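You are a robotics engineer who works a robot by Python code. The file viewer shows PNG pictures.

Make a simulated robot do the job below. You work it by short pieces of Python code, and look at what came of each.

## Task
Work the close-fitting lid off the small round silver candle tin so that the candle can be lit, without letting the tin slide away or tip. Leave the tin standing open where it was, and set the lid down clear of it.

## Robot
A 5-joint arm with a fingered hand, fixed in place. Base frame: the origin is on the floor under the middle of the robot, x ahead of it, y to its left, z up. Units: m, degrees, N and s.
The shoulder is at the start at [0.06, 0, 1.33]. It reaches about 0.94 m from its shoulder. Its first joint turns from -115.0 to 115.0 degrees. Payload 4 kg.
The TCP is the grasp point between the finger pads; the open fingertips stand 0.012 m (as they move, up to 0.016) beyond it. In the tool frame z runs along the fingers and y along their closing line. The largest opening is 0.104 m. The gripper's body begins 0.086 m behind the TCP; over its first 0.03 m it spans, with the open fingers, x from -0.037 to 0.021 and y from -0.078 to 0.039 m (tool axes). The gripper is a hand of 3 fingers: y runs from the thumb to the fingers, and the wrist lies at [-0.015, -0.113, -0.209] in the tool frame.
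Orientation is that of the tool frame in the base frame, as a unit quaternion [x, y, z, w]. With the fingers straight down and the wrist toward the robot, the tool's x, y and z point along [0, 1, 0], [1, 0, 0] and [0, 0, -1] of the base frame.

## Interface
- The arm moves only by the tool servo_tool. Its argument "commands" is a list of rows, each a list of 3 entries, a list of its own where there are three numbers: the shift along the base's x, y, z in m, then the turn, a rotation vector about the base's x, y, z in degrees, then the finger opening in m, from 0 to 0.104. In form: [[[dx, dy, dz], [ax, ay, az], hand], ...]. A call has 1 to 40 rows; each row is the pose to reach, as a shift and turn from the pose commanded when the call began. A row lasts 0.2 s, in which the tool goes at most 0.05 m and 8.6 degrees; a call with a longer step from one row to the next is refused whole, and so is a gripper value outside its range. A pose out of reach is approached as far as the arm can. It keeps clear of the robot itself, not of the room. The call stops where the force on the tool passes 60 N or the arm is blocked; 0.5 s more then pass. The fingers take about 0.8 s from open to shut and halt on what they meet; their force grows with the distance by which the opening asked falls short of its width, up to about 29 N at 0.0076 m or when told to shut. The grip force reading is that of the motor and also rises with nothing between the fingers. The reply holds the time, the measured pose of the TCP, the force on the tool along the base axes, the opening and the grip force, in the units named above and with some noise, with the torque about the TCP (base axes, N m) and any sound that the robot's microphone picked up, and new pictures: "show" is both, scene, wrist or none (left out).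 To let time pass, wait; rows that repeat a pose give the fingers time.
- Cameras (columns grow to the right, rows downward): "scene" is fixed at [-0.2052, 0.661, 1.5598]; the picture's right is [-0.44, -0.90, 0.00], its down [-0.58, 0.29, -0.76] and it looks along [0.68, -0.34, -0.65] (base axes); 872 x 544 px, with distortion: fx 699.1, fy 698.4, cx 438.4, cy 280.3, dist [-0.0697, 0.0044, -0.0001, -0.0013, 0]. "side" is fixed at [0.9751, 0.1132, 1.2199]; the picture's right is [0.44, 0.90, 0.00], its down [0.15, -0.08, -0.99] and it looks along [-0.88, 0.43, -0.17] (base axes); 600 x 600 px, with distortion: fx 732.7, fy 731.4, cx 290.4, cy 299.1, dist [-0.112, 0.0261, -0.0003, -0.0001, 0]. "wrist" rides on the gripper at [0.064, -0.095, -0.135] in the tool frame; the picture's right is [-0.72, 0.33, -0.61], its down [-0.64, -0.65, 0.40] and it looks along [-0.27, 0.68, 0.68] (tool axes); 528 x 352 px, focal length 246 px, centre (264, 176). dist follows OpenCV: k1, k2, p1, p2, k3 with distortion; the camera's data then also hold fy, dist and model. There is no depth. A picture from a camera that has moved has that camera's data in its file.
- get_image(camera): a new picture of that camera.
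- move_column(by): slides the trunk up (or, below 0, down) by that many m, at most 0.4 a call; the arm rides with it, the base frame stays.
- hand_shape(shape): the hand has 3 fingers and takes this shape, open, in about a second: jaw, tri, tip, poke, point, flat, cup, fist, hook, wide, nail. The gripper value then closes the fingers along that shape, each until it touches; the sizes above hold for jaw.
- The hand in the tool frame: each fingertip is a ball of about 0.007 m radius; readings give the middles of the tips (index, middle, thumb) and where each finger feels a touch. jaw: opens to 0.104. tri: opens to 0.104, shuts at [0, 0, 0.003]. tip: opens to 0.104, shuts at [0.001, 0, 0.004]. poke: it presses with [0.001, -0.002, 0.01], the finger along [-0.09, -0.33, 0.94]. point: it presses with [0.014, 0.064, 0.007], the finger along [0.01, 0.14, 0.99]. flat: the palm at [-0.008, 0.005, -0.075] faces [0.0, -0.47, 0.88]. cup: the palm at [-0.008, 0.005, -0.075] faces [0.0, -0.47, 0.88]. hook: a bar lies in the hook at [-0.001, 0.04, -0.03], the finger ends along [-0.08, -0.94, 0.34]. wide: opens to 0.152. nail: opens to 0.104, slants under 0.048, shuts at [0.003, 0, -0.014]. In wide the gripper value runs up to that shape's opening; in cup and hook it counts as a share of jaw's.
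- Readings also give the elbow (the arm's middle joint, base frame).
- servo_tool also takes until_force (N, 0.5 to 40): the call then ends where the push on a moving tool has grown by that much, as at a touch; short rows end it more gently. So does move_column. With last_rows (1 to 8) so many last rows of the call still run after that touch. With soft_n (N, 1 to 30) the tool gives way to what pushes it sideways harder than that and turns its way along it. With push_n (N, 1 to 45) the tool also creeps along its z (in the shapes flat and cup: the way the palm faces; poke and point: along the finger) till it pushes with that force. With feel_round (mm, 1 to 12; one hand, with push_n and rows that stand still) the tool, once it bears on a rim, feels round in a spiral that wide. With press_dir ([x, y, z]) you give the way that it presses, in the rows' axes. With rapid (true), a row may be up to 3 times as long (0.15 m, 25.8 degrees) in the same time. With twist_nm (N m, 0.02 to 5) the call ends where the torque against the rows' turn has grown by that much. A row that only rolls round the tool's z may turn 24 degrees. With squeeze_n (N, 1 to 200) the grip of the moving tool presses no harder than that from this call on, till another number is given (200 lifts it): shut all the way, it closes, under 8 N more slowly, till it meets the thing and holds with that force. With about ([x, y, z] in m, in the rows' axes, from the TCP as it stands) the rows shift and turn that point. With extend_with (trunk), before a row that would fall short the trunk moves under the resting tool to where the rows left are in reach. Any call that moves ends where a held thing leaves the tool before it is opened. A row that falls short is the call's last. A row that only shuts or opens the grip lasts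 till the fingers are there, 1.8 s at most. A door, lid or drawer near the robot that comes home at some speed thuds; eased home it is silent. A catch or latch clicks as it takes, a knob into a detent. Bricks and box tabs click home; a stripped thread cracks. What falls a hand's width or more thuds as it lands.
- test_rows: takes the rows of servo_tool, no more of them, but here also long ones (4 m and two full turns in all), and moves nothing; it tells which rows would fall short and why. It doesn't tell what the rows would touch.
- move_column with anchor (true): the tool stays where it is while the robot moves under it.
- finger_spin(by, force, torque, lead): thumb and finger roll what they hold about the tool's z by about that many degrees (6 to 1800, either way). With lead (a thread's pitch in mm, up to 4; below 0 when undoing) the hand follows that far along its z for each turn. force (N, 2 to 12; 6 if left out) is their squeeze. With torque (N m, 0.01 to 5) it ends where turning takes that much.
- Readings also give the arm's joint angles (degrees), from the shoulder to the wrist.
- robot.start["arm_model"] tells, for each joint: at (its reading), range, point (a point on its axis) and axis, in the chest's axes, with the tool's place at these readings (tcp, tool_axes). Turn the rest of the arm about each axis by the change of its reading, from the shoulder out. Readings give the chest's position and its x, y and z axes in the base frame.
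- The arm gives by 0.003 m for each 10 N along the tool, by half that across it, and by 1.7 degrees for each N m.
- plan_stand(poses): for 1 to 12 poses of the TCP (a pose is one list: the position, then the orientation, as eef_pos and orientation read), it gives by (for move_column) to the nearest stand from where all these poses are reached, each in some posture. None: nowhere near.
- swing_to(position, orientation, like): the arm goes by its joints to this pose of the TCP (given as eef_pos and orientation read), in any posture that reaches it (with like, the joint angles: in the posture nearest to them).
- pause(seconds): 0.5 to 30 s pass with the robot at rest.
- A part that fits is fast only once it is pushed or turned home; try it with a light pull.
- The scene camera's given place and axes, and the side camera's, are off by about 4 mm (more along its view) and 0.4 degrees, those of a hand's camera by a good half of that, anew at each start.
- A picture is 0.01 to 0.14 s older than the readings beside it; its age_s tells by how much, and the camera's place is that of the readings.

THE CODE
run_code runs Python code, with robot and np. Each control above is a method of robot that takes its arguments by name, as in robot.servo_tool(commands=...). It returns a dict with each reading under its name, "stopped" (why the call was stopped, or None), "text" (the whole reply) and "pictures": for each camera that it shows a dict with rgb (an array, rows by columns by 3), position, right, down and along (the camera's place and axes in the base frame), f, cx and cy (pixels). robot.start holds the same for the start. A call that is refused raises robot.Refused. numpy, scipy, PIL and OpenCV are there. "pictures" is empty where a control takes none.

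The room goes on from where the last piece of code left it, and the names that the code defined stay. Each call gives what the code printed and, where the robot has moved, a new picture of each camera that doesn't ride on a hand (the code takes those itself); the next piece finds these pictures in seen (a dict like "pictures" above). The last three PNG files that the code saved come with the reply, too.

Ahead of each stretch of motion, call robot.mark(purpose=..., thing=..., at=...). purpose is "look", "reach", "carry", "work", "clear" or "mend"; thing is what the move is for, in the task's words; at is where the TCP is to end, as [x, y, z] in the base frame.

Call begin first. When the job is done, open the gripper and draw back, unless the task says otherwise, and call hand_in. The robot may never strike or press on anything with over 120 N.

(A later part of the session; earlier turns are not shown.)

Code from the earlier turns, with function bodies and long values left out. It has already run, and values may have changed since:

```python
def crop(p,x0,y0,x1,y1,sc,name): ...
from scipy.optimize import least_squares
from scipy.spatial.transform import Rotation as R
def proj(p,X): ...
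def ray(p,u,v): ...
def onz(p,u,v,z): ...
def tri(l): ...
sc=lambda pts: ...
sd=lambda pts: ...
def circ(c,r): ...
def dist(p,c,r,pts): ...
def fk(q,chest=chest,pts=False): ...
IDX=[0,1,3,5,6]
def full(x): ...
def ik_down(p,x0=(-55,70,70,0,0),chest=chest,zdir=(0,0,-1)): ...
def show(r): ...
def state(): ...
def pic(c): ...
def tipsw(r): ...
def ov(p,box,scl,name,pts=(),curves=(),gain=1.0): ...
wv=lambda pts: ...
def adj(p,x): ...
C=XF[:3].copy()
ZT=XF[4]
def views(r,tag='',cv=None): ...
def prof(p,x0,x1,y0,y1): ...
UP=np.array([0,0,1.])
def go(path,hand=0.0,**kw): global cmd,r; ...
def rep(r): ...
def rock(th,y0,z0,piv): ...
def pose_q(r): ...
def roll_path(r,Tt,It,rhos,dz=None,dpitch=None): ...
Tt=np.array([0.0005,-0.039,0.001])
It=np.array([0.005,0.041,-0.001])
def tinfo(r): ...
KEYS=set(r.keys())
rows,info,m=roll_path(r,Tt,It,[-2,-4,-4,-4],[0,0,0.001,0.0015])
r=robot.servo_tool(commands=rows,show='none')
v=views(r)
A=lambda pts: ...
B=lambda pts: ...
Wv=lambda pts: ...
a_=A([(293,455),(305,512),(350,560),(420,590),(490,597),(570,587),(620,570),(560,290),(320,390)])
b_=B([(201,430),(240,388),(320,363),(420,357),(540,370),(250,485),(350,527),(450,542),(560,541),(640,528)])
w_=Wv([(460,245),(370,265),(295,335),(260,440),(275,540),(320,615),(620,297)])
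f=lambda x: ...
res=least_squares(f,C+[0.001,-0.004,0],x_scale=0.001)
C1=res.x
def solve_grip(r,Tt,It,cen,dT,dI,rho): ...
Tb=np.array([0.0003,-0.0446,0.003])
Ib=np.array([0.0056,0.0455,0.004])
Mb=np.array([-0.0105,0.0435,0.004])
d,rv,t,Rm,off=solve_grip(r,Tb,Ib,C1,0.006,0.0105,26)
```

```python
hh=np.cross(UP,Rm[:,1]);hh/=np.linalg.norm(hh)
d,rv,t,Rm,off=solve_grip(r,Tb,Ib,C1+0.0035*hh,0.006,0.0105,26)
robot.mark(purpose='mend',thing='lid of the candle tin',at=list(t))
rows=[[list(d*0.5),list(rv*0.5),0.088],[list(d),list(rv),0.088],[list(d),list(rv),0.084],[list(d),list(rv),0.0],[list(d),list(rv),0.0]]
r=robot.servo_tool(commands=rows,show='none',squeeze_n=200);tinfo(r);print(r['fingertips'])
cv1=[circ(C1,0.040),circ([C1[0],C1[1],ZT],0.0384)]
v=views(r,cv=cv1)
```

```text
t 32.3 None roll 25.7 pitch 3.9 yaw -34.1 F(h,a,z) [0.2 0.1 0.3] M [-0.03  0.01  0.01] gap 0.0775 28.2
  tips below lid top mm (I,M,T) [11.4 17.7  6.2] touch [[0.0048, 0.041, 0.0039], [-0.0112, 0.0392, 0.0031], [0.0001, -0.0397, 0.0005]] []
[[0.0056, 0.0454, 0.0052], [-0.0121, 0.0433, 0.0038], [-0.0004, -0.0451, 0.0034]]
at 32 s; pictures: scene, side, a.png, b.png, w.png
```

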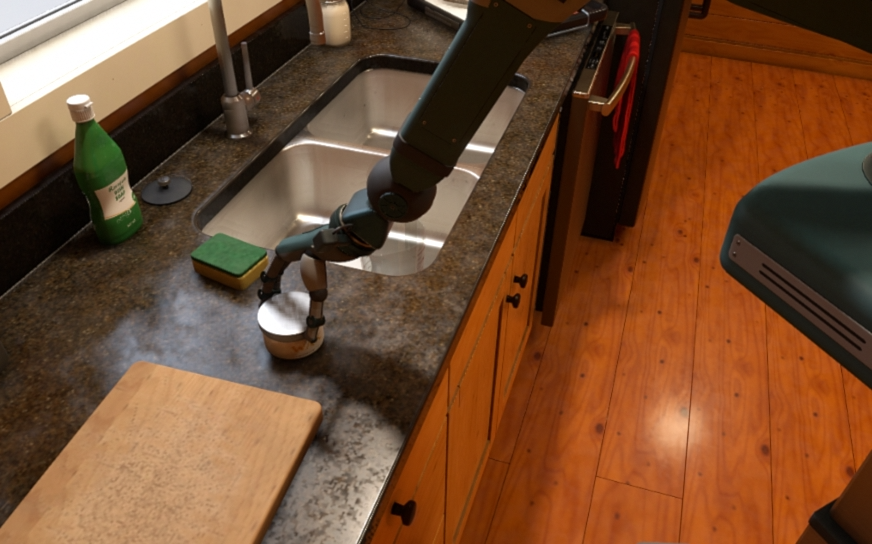

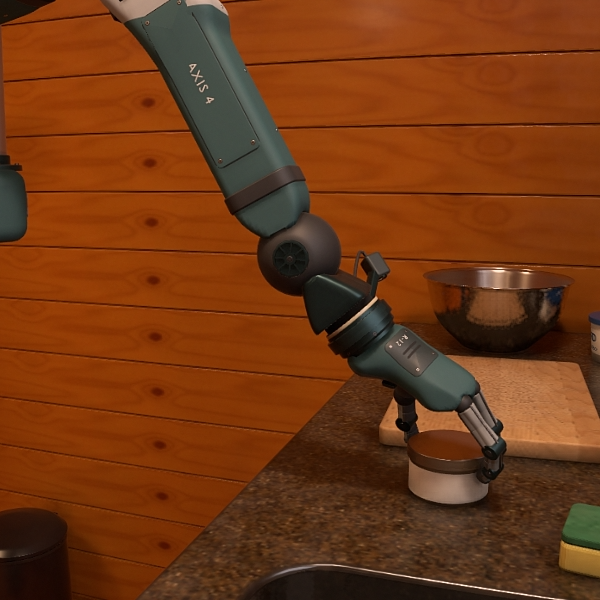

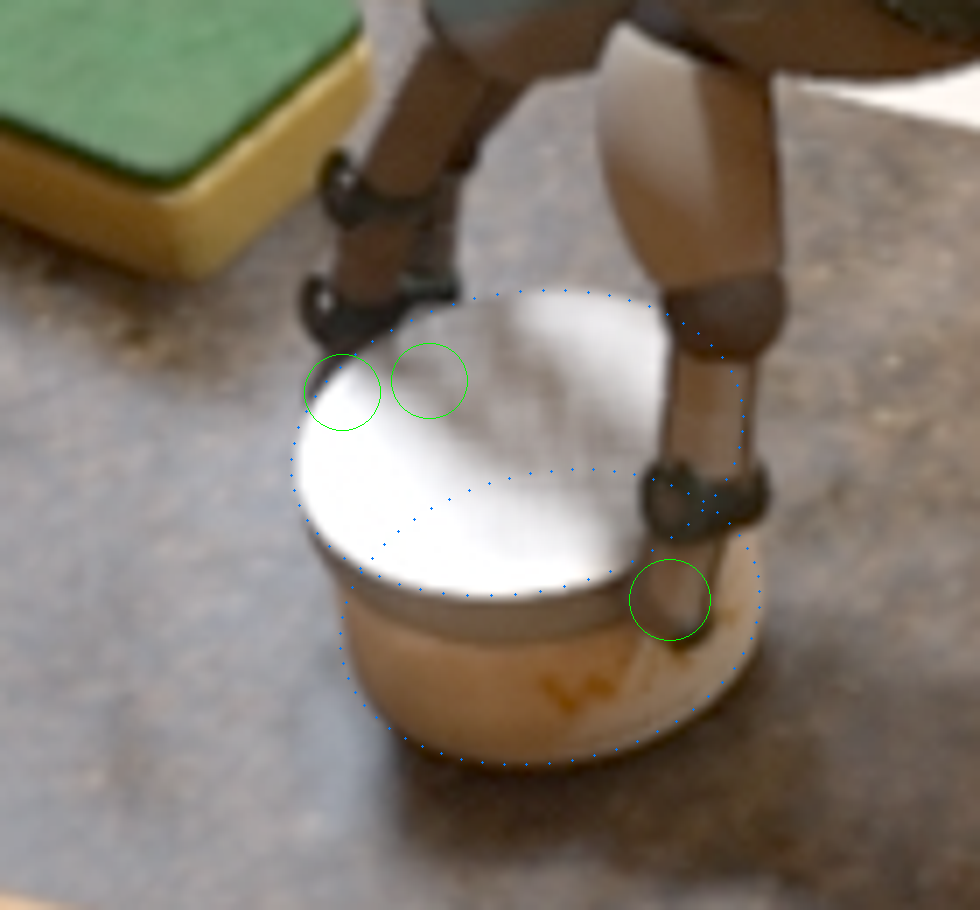

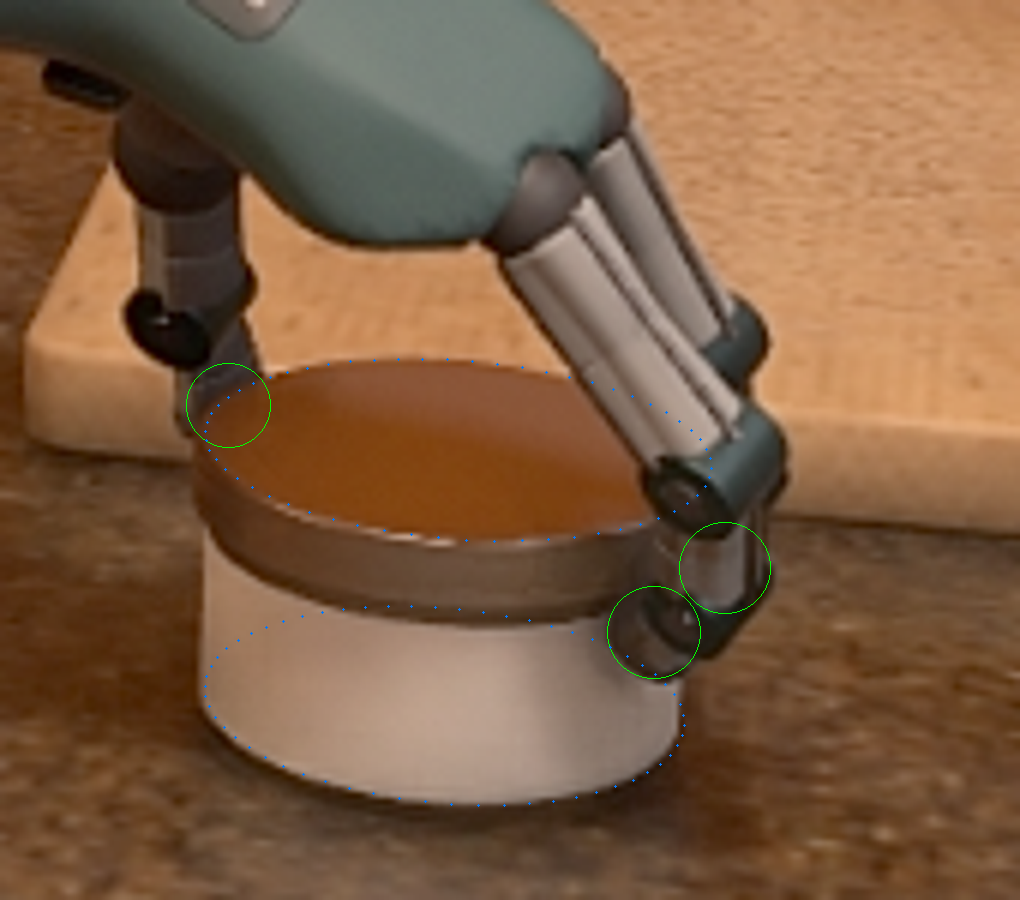

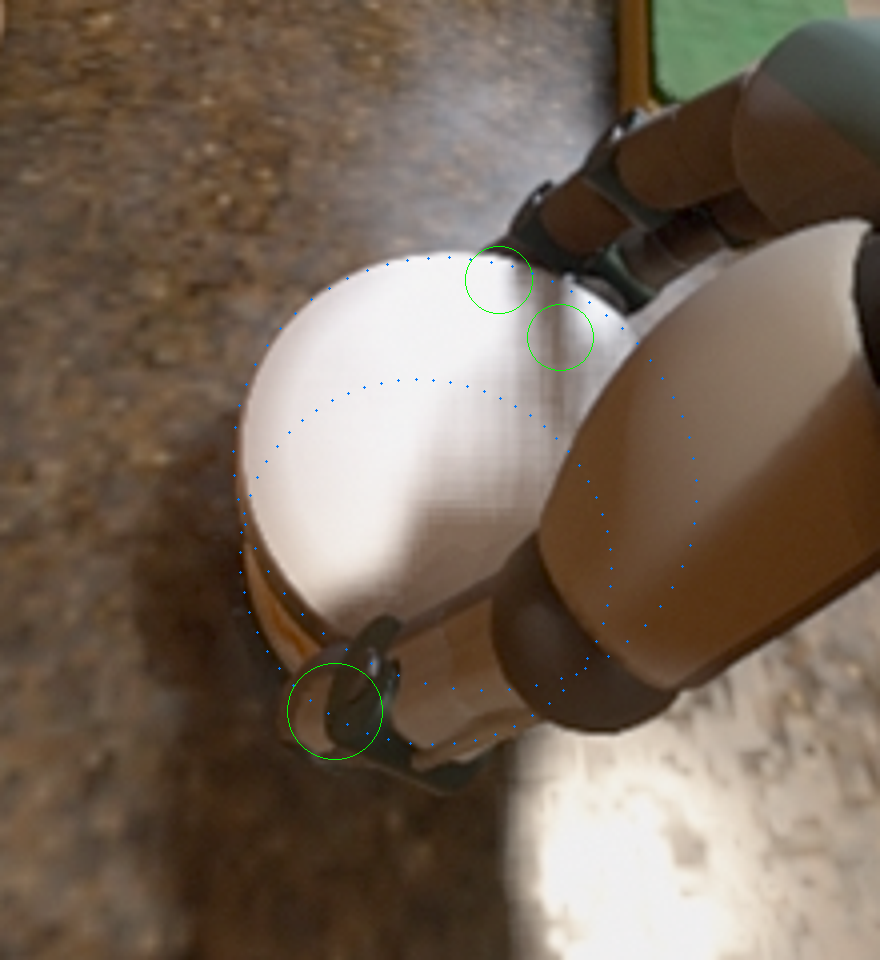

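```python
Tt=np.array([0.0,-0.0397,0.001]);It=np.array([0.0053,0.041,0.004])
rhos=[0,1,3,5,7,9,11,13,15,17,19,21,22,22,22];dz=[-0.002,-0.004]+[-0.0045]*13
rows,info,m=roll_path(r,Tt,It,rhos,dz);print(info[-1]);print(robot.test_rows(commands=rows)['text'])
robot.mark(purpose='work',thing='lid of the candle tin',at=list(np.array(r['eef_pos'])+rows[-1][0]))
r=robot.servo_tool(commands=rows,show='none');tinfo(r);print(r['text'])
v=views(r,cv=cv1)
```

```text
(22, np.float64(-15.5), array([-51.2,  68.9,  93.7, -36.3,  66.1]))
every row is in reach
fingertips at the last pose, as now bent (base frame): [[0.489, 0.551, 0.947], [0.486, 0.538, 0.934], [0.399, 0.54, 0.952]]
t 35.5 None roll 47.7 pitch 4.9 yaw -49.4 F(h,a,z) [0.6 0.4 9.3] M [-0.24 -0.17  0.04] gap 0.0734 29.2
  tips below lid top mm (I,M,T) [ 9.9 21.5  5.3] touch [[0.0061, 0.0406, 0.0028], [-0.01, 0.0382, 0.0031], [-0.0004, -0.041, -0.0018]] []
t: 35.5
eef_pos: [0.4465, 0.5395, 0.9546]
orientation: [0.635, 0.656, 0.248, -0.324]
force: [-1.0, 0.6, 9.0]
mean force: [0.34, 0.67, 9.29]
moment: [-0.15, -0.25, 0.04]
finger_gap: 0.0734
gripper_force: 29.2
shape: jaw
fingertips: [[0.0067, 0.0433, 0.0045], [-0.0105, 0.0425, 0.0028], [0.0011, -0.0451, 0.0028]]
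touch: [[0.0061, 0.0406, 0.0028], [-0.01, 0.0382, 0.0031], [-0.0004, -0.041, -0.0018]]
joint angles: [-51.1, 68.7, 0.0, 93.6, 0.0, -36.6, 65.7]
elbow: [0.2706, 0.2566, 1.415]
joints allow a turn about the tool's z of: [0.0, 0.0]
trunk travel left (down, up): [-0.843, 0.147]
chest position: [-0.0005, -0.0004, 1.3308]
chest axes: [[1.0, 0.0002, 0.0006], [-0.0002, 1.0, 0.0003], [-0.0006, -0.0003, 1.0]]
at 36 s; pictures: scene, side, a.png, b.png, w.png
```

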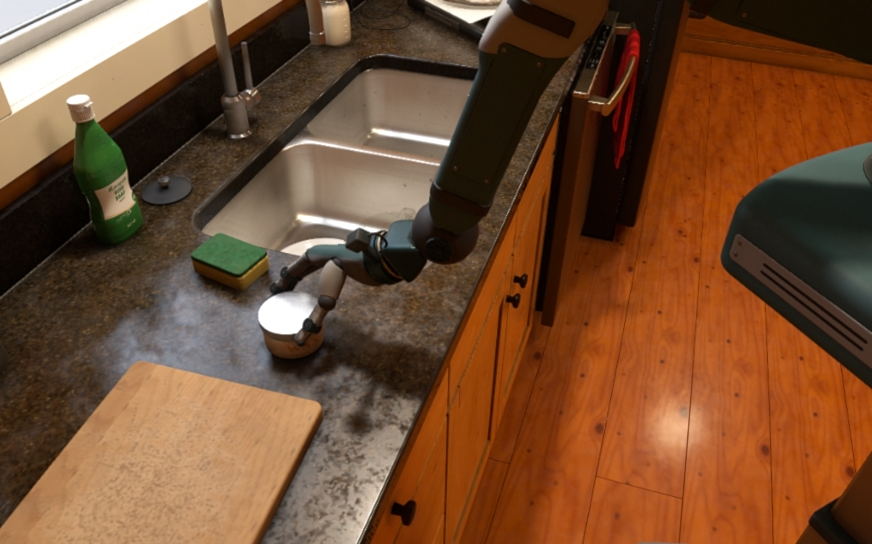

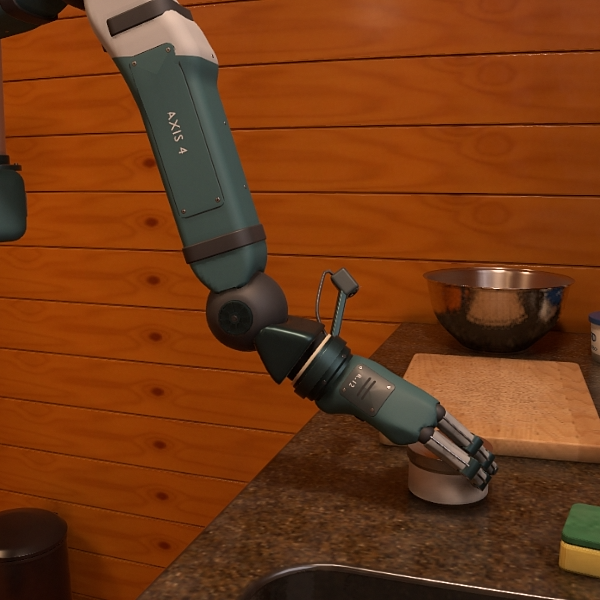

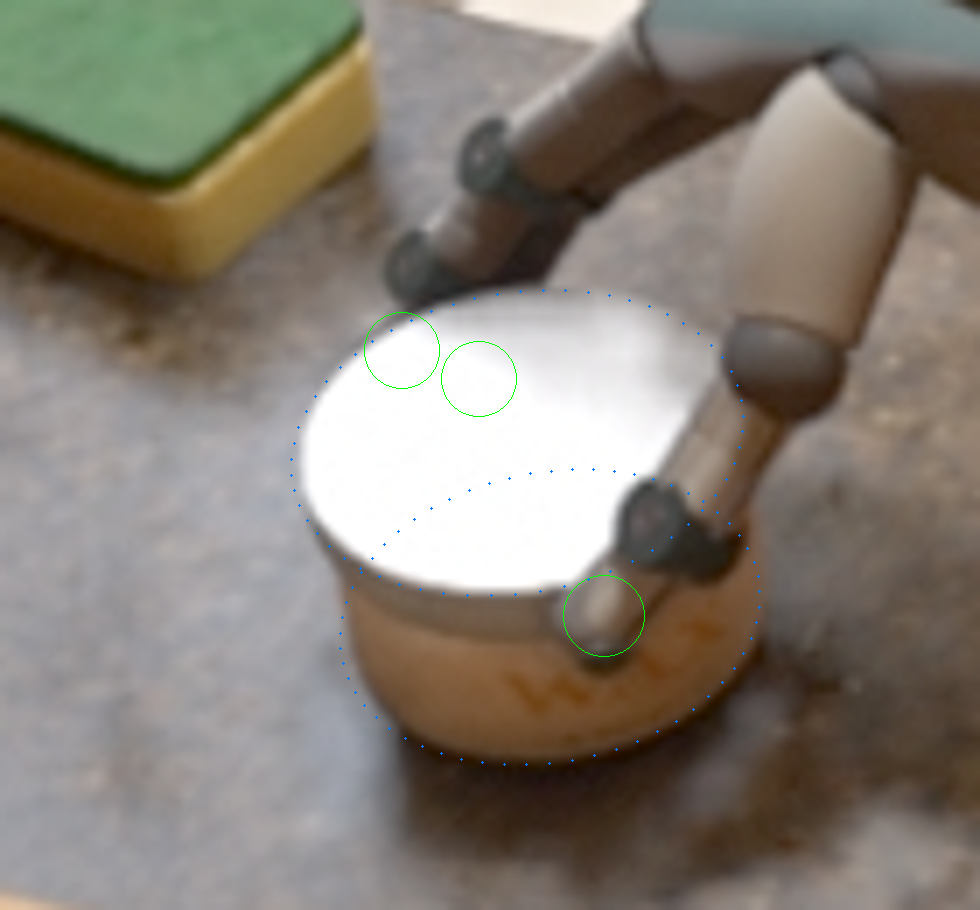

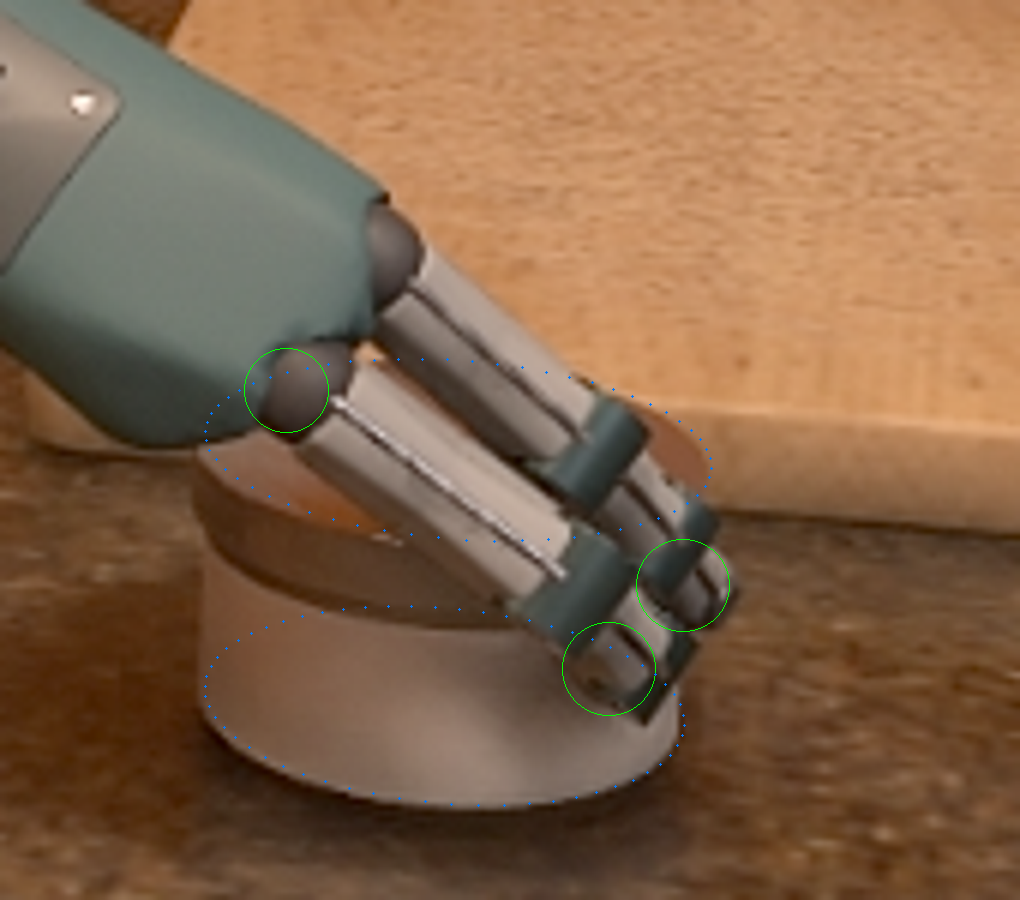

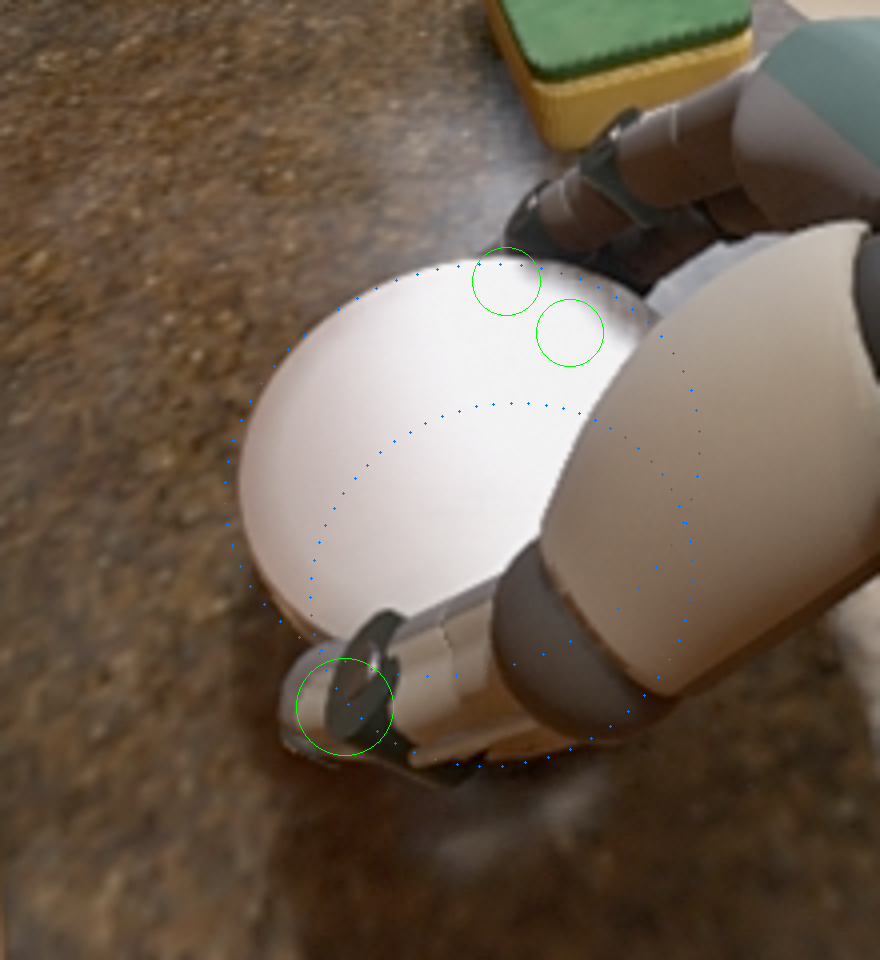

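```python
Tt=np.array([0.0,-0.0405,-0.001]);It=np.array([0.006,0.0406,0.003])
rhos=[1,3,5,7,9,11,12,12,12];dz=[0.001,0.002,0.003,0.004,0.0045,0.005,0.0055,0.0055,0.0055];dp=[0.3,0.6,0.9,1.2,1.5,1.5,1.5,1.5,1.5]
rows,info,m=roll_path(r,Tt,It,rhos,dz,dp);print(info[-1]);print(robot.test_rows(commands=rows)['text'])
robot.mark(purpose='work',thing='lid of the candle tin',at=list(np.array(r['eef_pos'])+rows[-1][0]))
r=robot.servo_tool(commands=rows,show='none');tinfo(r);print(r['fingertips'])
v=views(r,cv=cv1)
```

```text
(12, np.float64(-3.9), array([-51.2,  72.6,  94.5, -50.8,  74.5]))
every row is in reach
fingertips at the last pose, as now bent (base frame): [[0.487, 0.548, 0.955], [0.486, 0.538, 0.941], [0.399, 0.543, 0.958]]
t 37.4 None roll 59.4 pitch 5.0 yaw -53.0 F(h,a,z) [0.4 0.7 2.3] M [-0.09 -0.08  0.03] gap 0.0709 28.6
  tips below lid top mm (I,M,T) [ 8.2 22.3  4.2] touch [[0.0053, 0.0397, -0.0003], [-0.0111, 0.0379, 0.0031], [-0.0002, -0.0403, -0.0014]] []
[[0.0058, 0.0425, 0.0033], [-0.0107, 0.0419, 0.0031], [0.0012, -0.0439, 0.0024]]
at 37 s; pictures: scene, side, a.png, b.png, w.png
```

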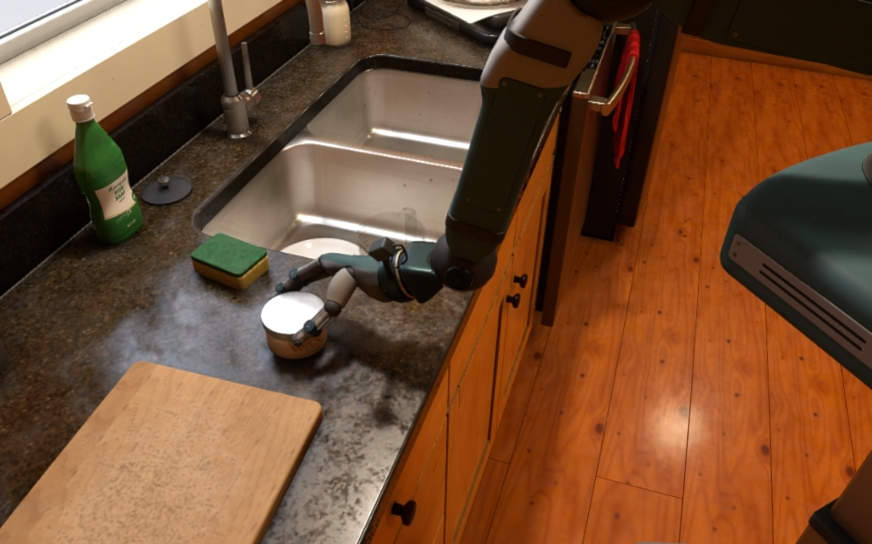

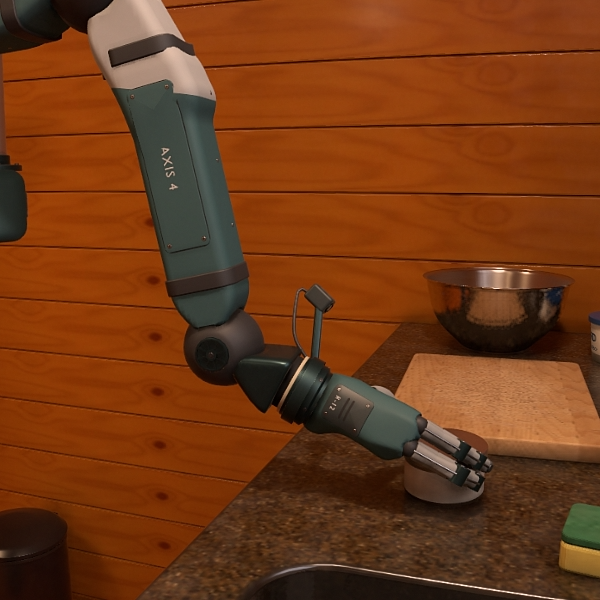

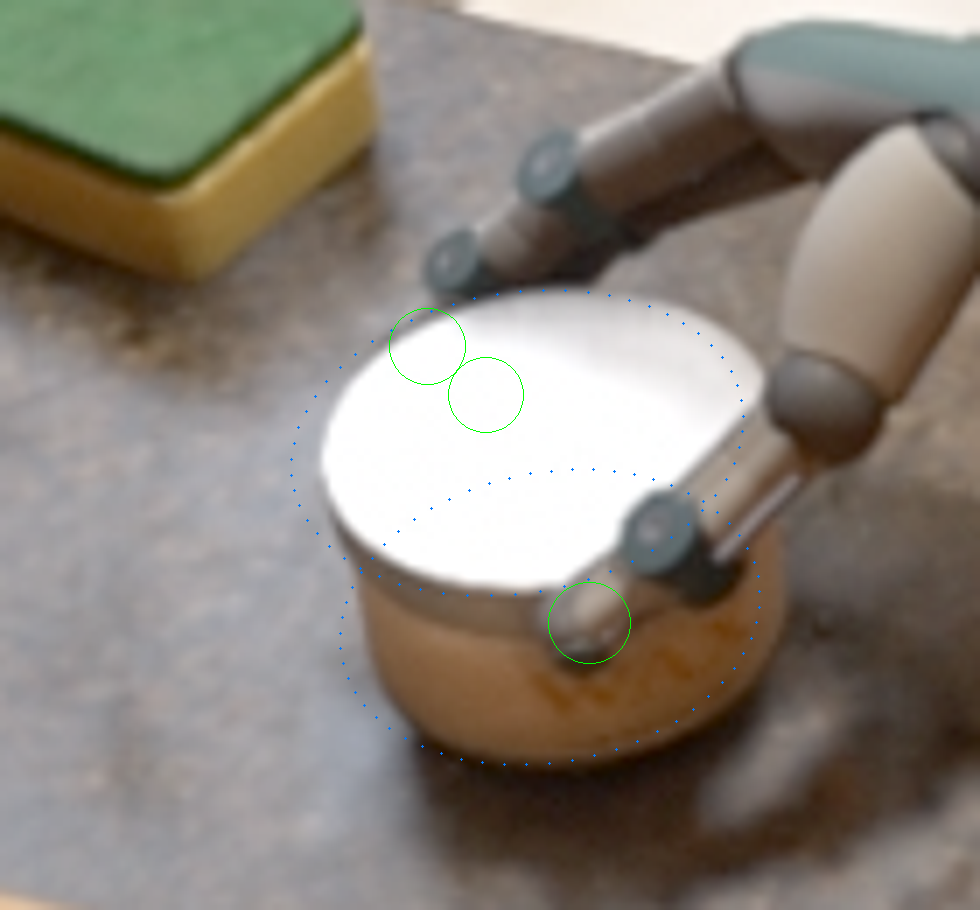

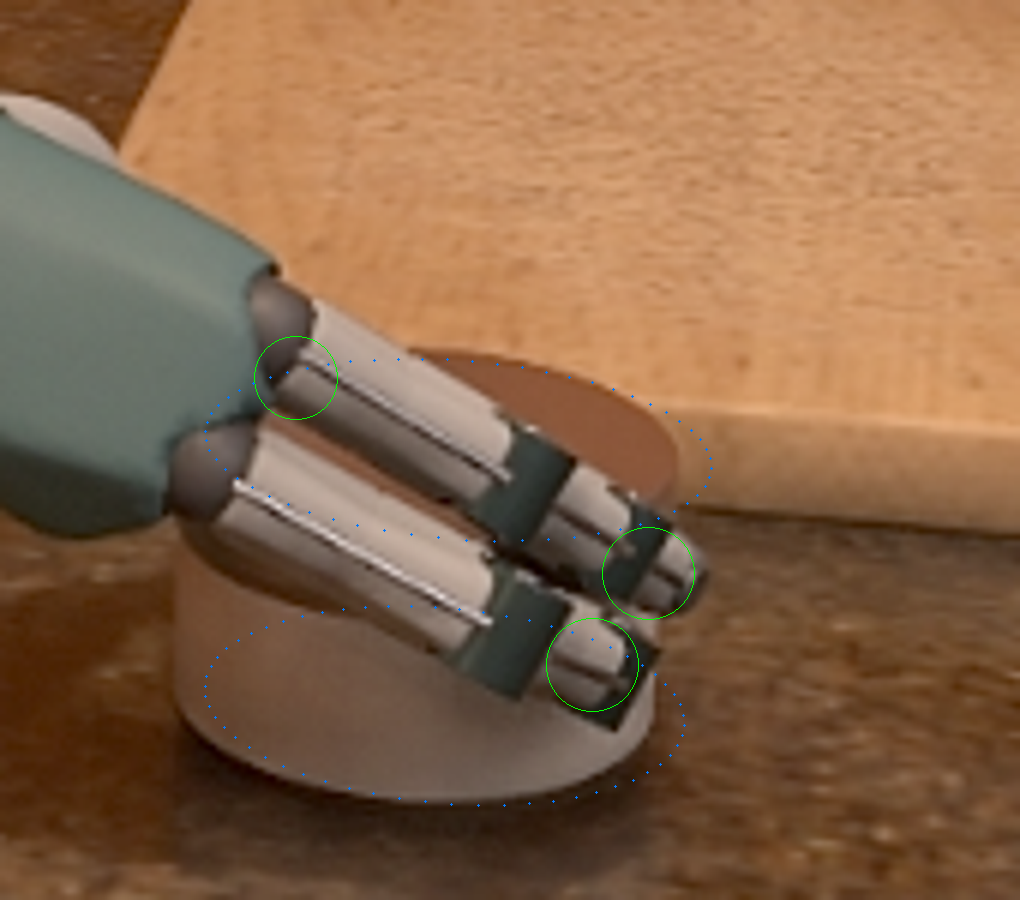

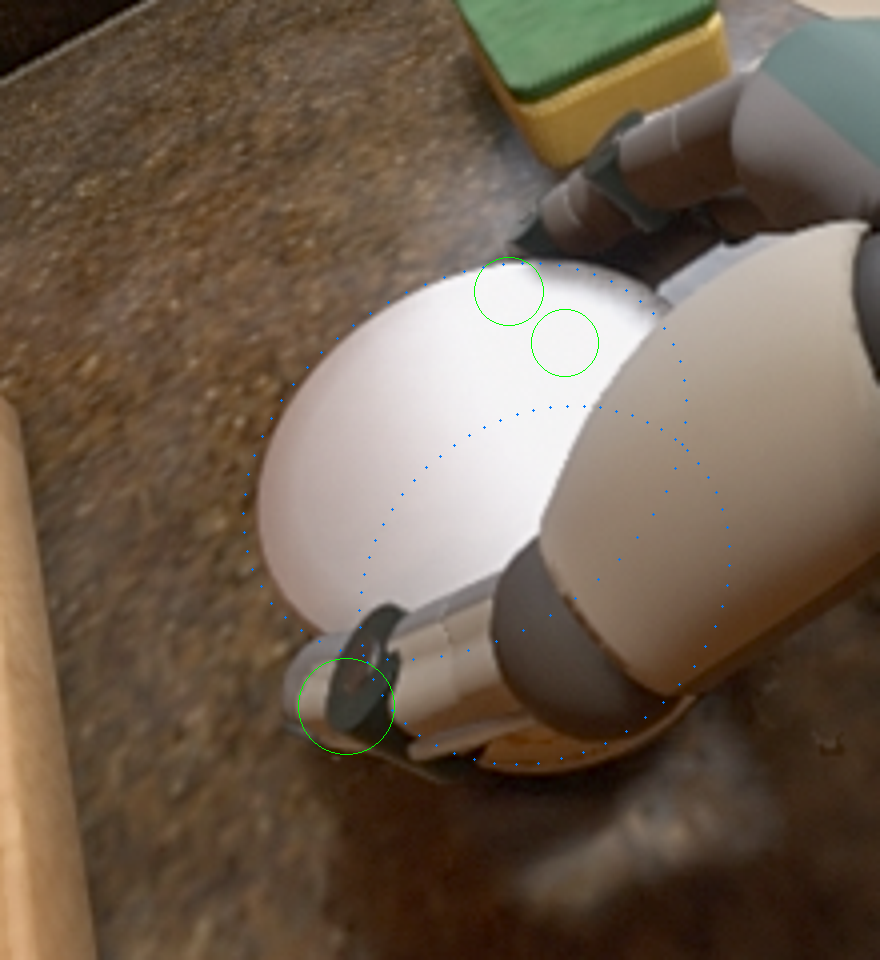

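```python
C2=C1+np.array([-0.001,-0.004,0])
def grip_path(r,cen,specs):
    rows=[];q0,ch=pose_q(r);t0,Rm0=fk(q0,ch);off=np.array(r['eef_pos'])-t0;x=q0[IDX].copy()
    for dT,dI,rho,hand in specs:
        def f(x):
            t,Rm=fk(full(x),ch);t=t+off;T=t+Rm@Tb;I=t+Rm@Ib;mid=t+Rm@np.array([-0.001,0.0005,0.0035])
            return np.r_[(mid[:2]-cen[:2])*1000,(C[2]-T[2]-dT)*1000,(C[2]-I[2]-dI)*1000,np.degrees(np.arcsin(Rm[2,0]))-rho]
        x=least_squares(f,x).x;t,Rm=fk(full(x),ch)
        rows.append([list(t-t0),list(R.from_matrix(Rm@Rm0.T).as_rotvec(degrees=True)),hand])
    return rows
rr=[57,51,45,39,33.5,28.5,24,20,16,12,8,4,1.5,0]
rows=[[[0,0,0],[0,0,0],0.094]]+grip_path(r,C2,[(0.005,0.005+0.003*a/59,a,0.098) for a in rr])
print(np.round([np.degrees((R.from_rotvec(b[1],degrees=True)*R.from_rotvec(a[1],degrees=True).inv()).magnitude()) for a,b in zip(rows[:-1],rows[1:])],1))
print(np.round([a[0] for a in rows],4)[[1,5,-1]])
txt=robot.test_rows(commands=rows)['text'];print(txt)
robot.mark(purpose='mend',thing='lid of the candle tin',at=list(np.array(r['eef_pos'])+rows[-1][0]))
r=robot.servo_tool(commands=rows,show='none');tinfo(r)
v=views(r)
```

```text
[2.7 6.6 6.8 7.2 7.  6.7 6.4 6.  6.3 6.6 6.7 6.9 4.3 2.6]
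[[ 0.0011 -0.0063  0.0009]
 [ 0.0013 -0.005   0.0033]
 [ 0.0002 -0.0037  0.0064]]
every row is in reach
fingertips at the last pose, as now bent (base frame): [[0.466, 0.573, 0.958], [0.478, 0.564, 0.959], [0.417, 0.502, 0.958]]
t 41.5 None roll 0.3 pitch -0.8 yaw -0.7 F(h,a,z) [-0.2  0.1  0.2] M [-0.02 -0.01  0.03] gap 0.0954 0.0
  tips below lid top mm (I,M,T) [3.2 4.4 5. ] touch None []
at 42 s; pictures: scene, side, a.png, b.png, w.png
```

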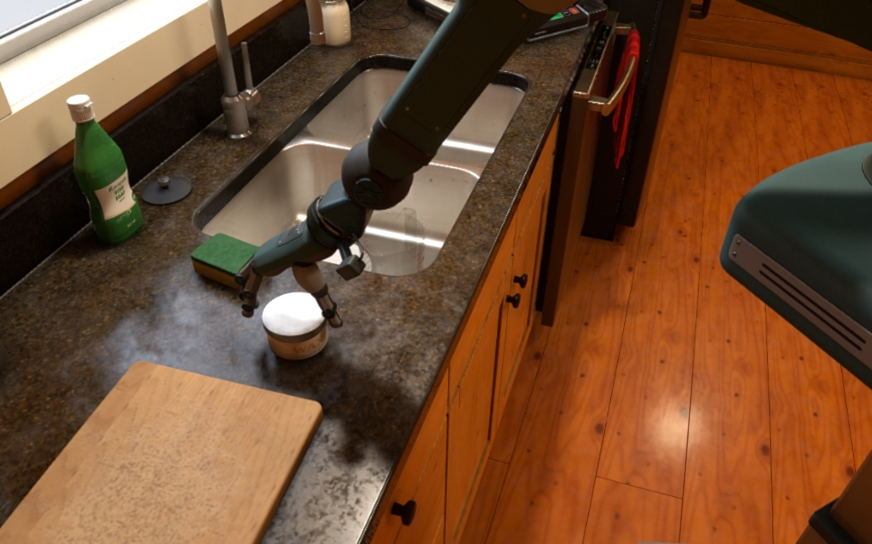

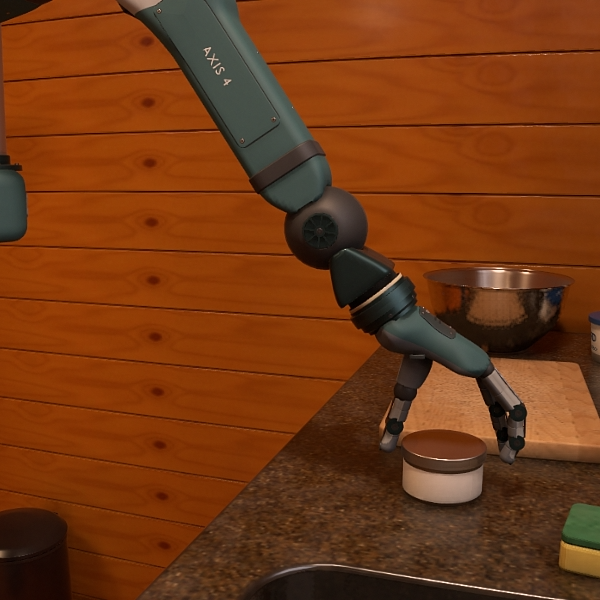

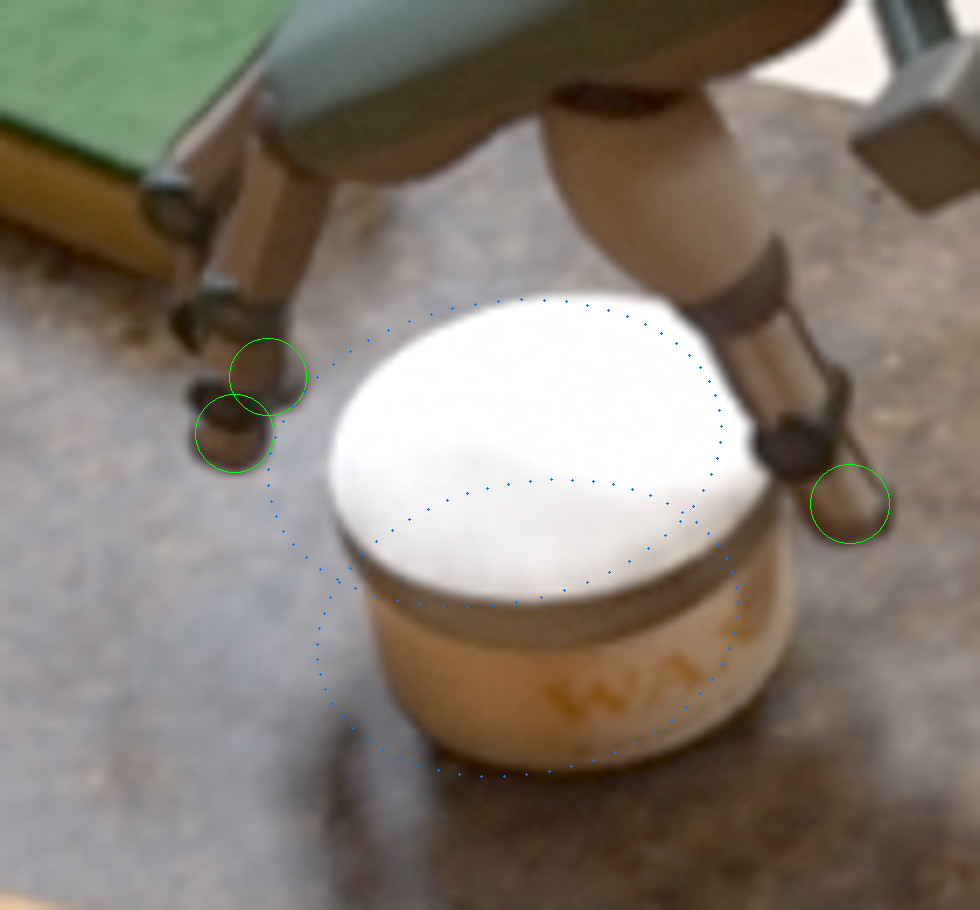

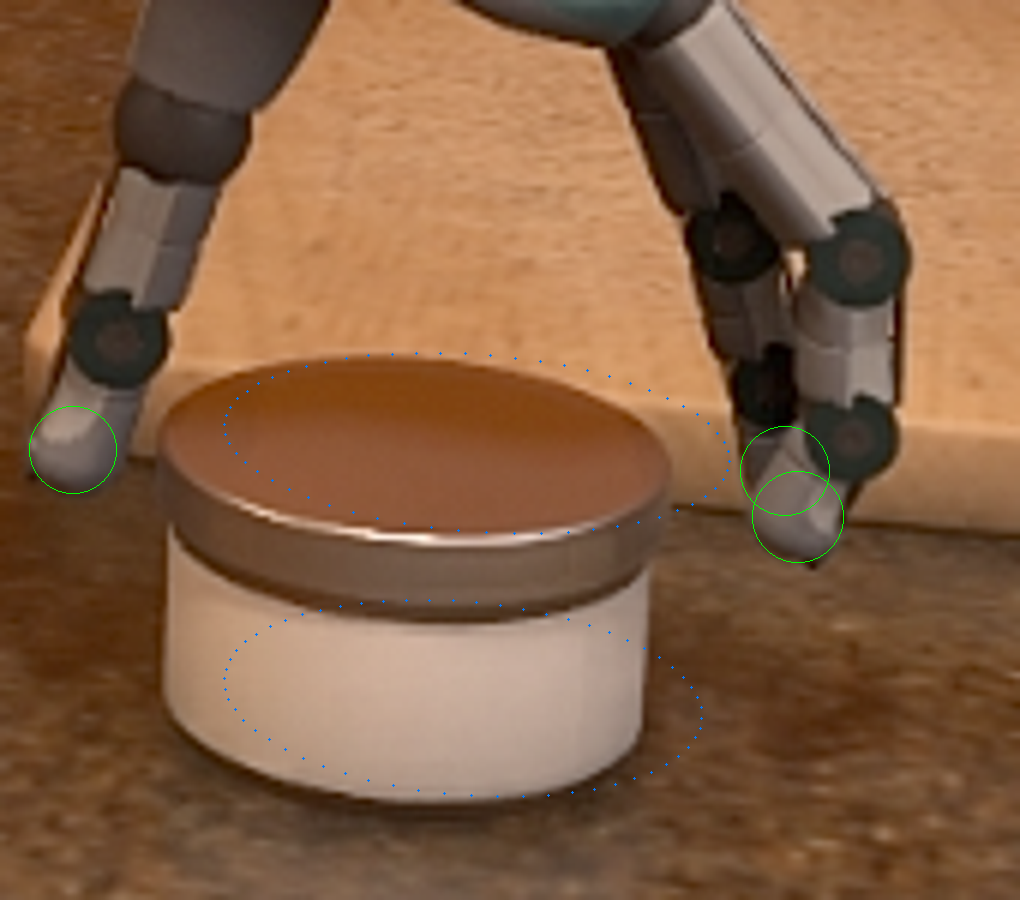

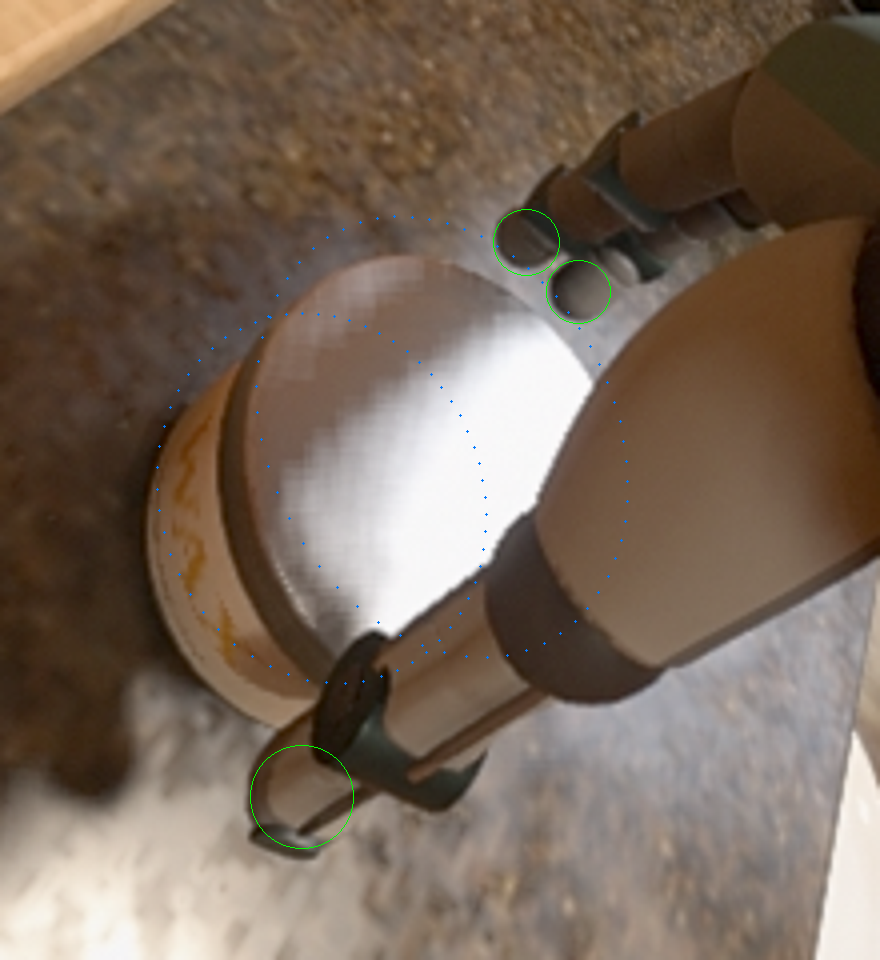

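```python
a_=A([(329,465),(345,520),(390,565),(460,594),(530,601),(610,590),(690,560),(750,512),(560,294),(640,296),(450,315),(370,375)])
b_=B([(160,430),(200,385),(280,360),(380,354),(500,367),(600,400),(660,440),(668,475),(610,518),(520,538),(420,540),(300,520),(210,485)])
w_=Wv([(400,255),(320,283),(265,350),(247,440),(265,540),(310,620),(480,275),(550,325),(590,378)])
f=lambda x:np.r_[dist(v[0],x,0.0401,a_),dist(v[1],x,0.0401,b_),dist(v[2],x,0.0401,w_)*0.5]
res=least_squares(f,C+[-0.003,-0.01,0],x_scale=0.001);C2=res.x;print(C2,C2-C,np.sqrt(np.mean(res.fun**2)))
rows=grip_path(r,C2,[(0.0055,0.0055,0,0.092),(0.0055,0.0055,0,0.088),(0.0055,0.0055,0,0.0),(0.0055,0.0055,0,0.0)]);print(rows[-1])
robot.mark(purpose='reach',thing='lid of the candle tin',at=list(np.array(r['eef_pos'])+rows[-1][0]))
r=robot.servo_tool(commands=rows,show='none',squeeze_n=2.5);tinfo(r);print(r['fingertips'])
robot.mark(purpose='work',thing='lid of the candle tin',at=list(np.array(r['eef_pos'])+[0,0,0.005]))
r=robot.servo_tool(commands=[[[0,0,z],[0,0,0],0.0] for z in(0.001,0.002,0.003,0.004,0.005,0.005,0.005,0.005)],show='none');tinfo(r)
cv2_=[circ(C2,0.040),circ([C2[0],C2[1],ZT],0.0384)]
v=views(r,cv=cv2_)
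```

```text
[0.4422 0.5345 0.963 ] [-0.0027 -0.01    0.0002] 0.512709312074551
[[np.float64(-0.002808944860499596), np.float64(-0.0023616617486040825), np.float64(-0.000647951499926136)], [np.float64(-0.3607465954988855), np.float64(-0.04293809213438467), np.float64(0.41779323451231487)], 0.0]
t 47.4 None roll -0.0 pitch -0.3 yaw -0.3 F(h,a,z) [0.2 0.7 0.3] M [ 0.01  0.01 -0.02] gap 0.0929 2.6
  tips below lid top mm (I,M,T) [6.9 4.8 4.5] touch [[0.0051, 0.0396, -0.001], None, None] []
[[0.0051, 0.0467, 0.0062], [-0.0112, 0.0514, 0.0042], [-0.0001, -0.0504, 0.0034]]
t 48.7 stopped in row 5: the held thing left the tool; the commanded pose is now the measured one roll -0.0 pitch -0.3 yaw -0.3 F(h,a,z) [1.  0.5 0.3] M [-0.02  0.   -0.01] gap 0.0929 2.8
  tips below lid top mm (I,M,T) [4.8 2.6 2.3] touch [[0.0051, 0.0388, 0.0018], None, None] [('stopped in row 5', 'the held thing left the tool; the commanded pose is now the measured one')]
at 49 s; pictures: scene, side, a.png, b.png, w.png
```

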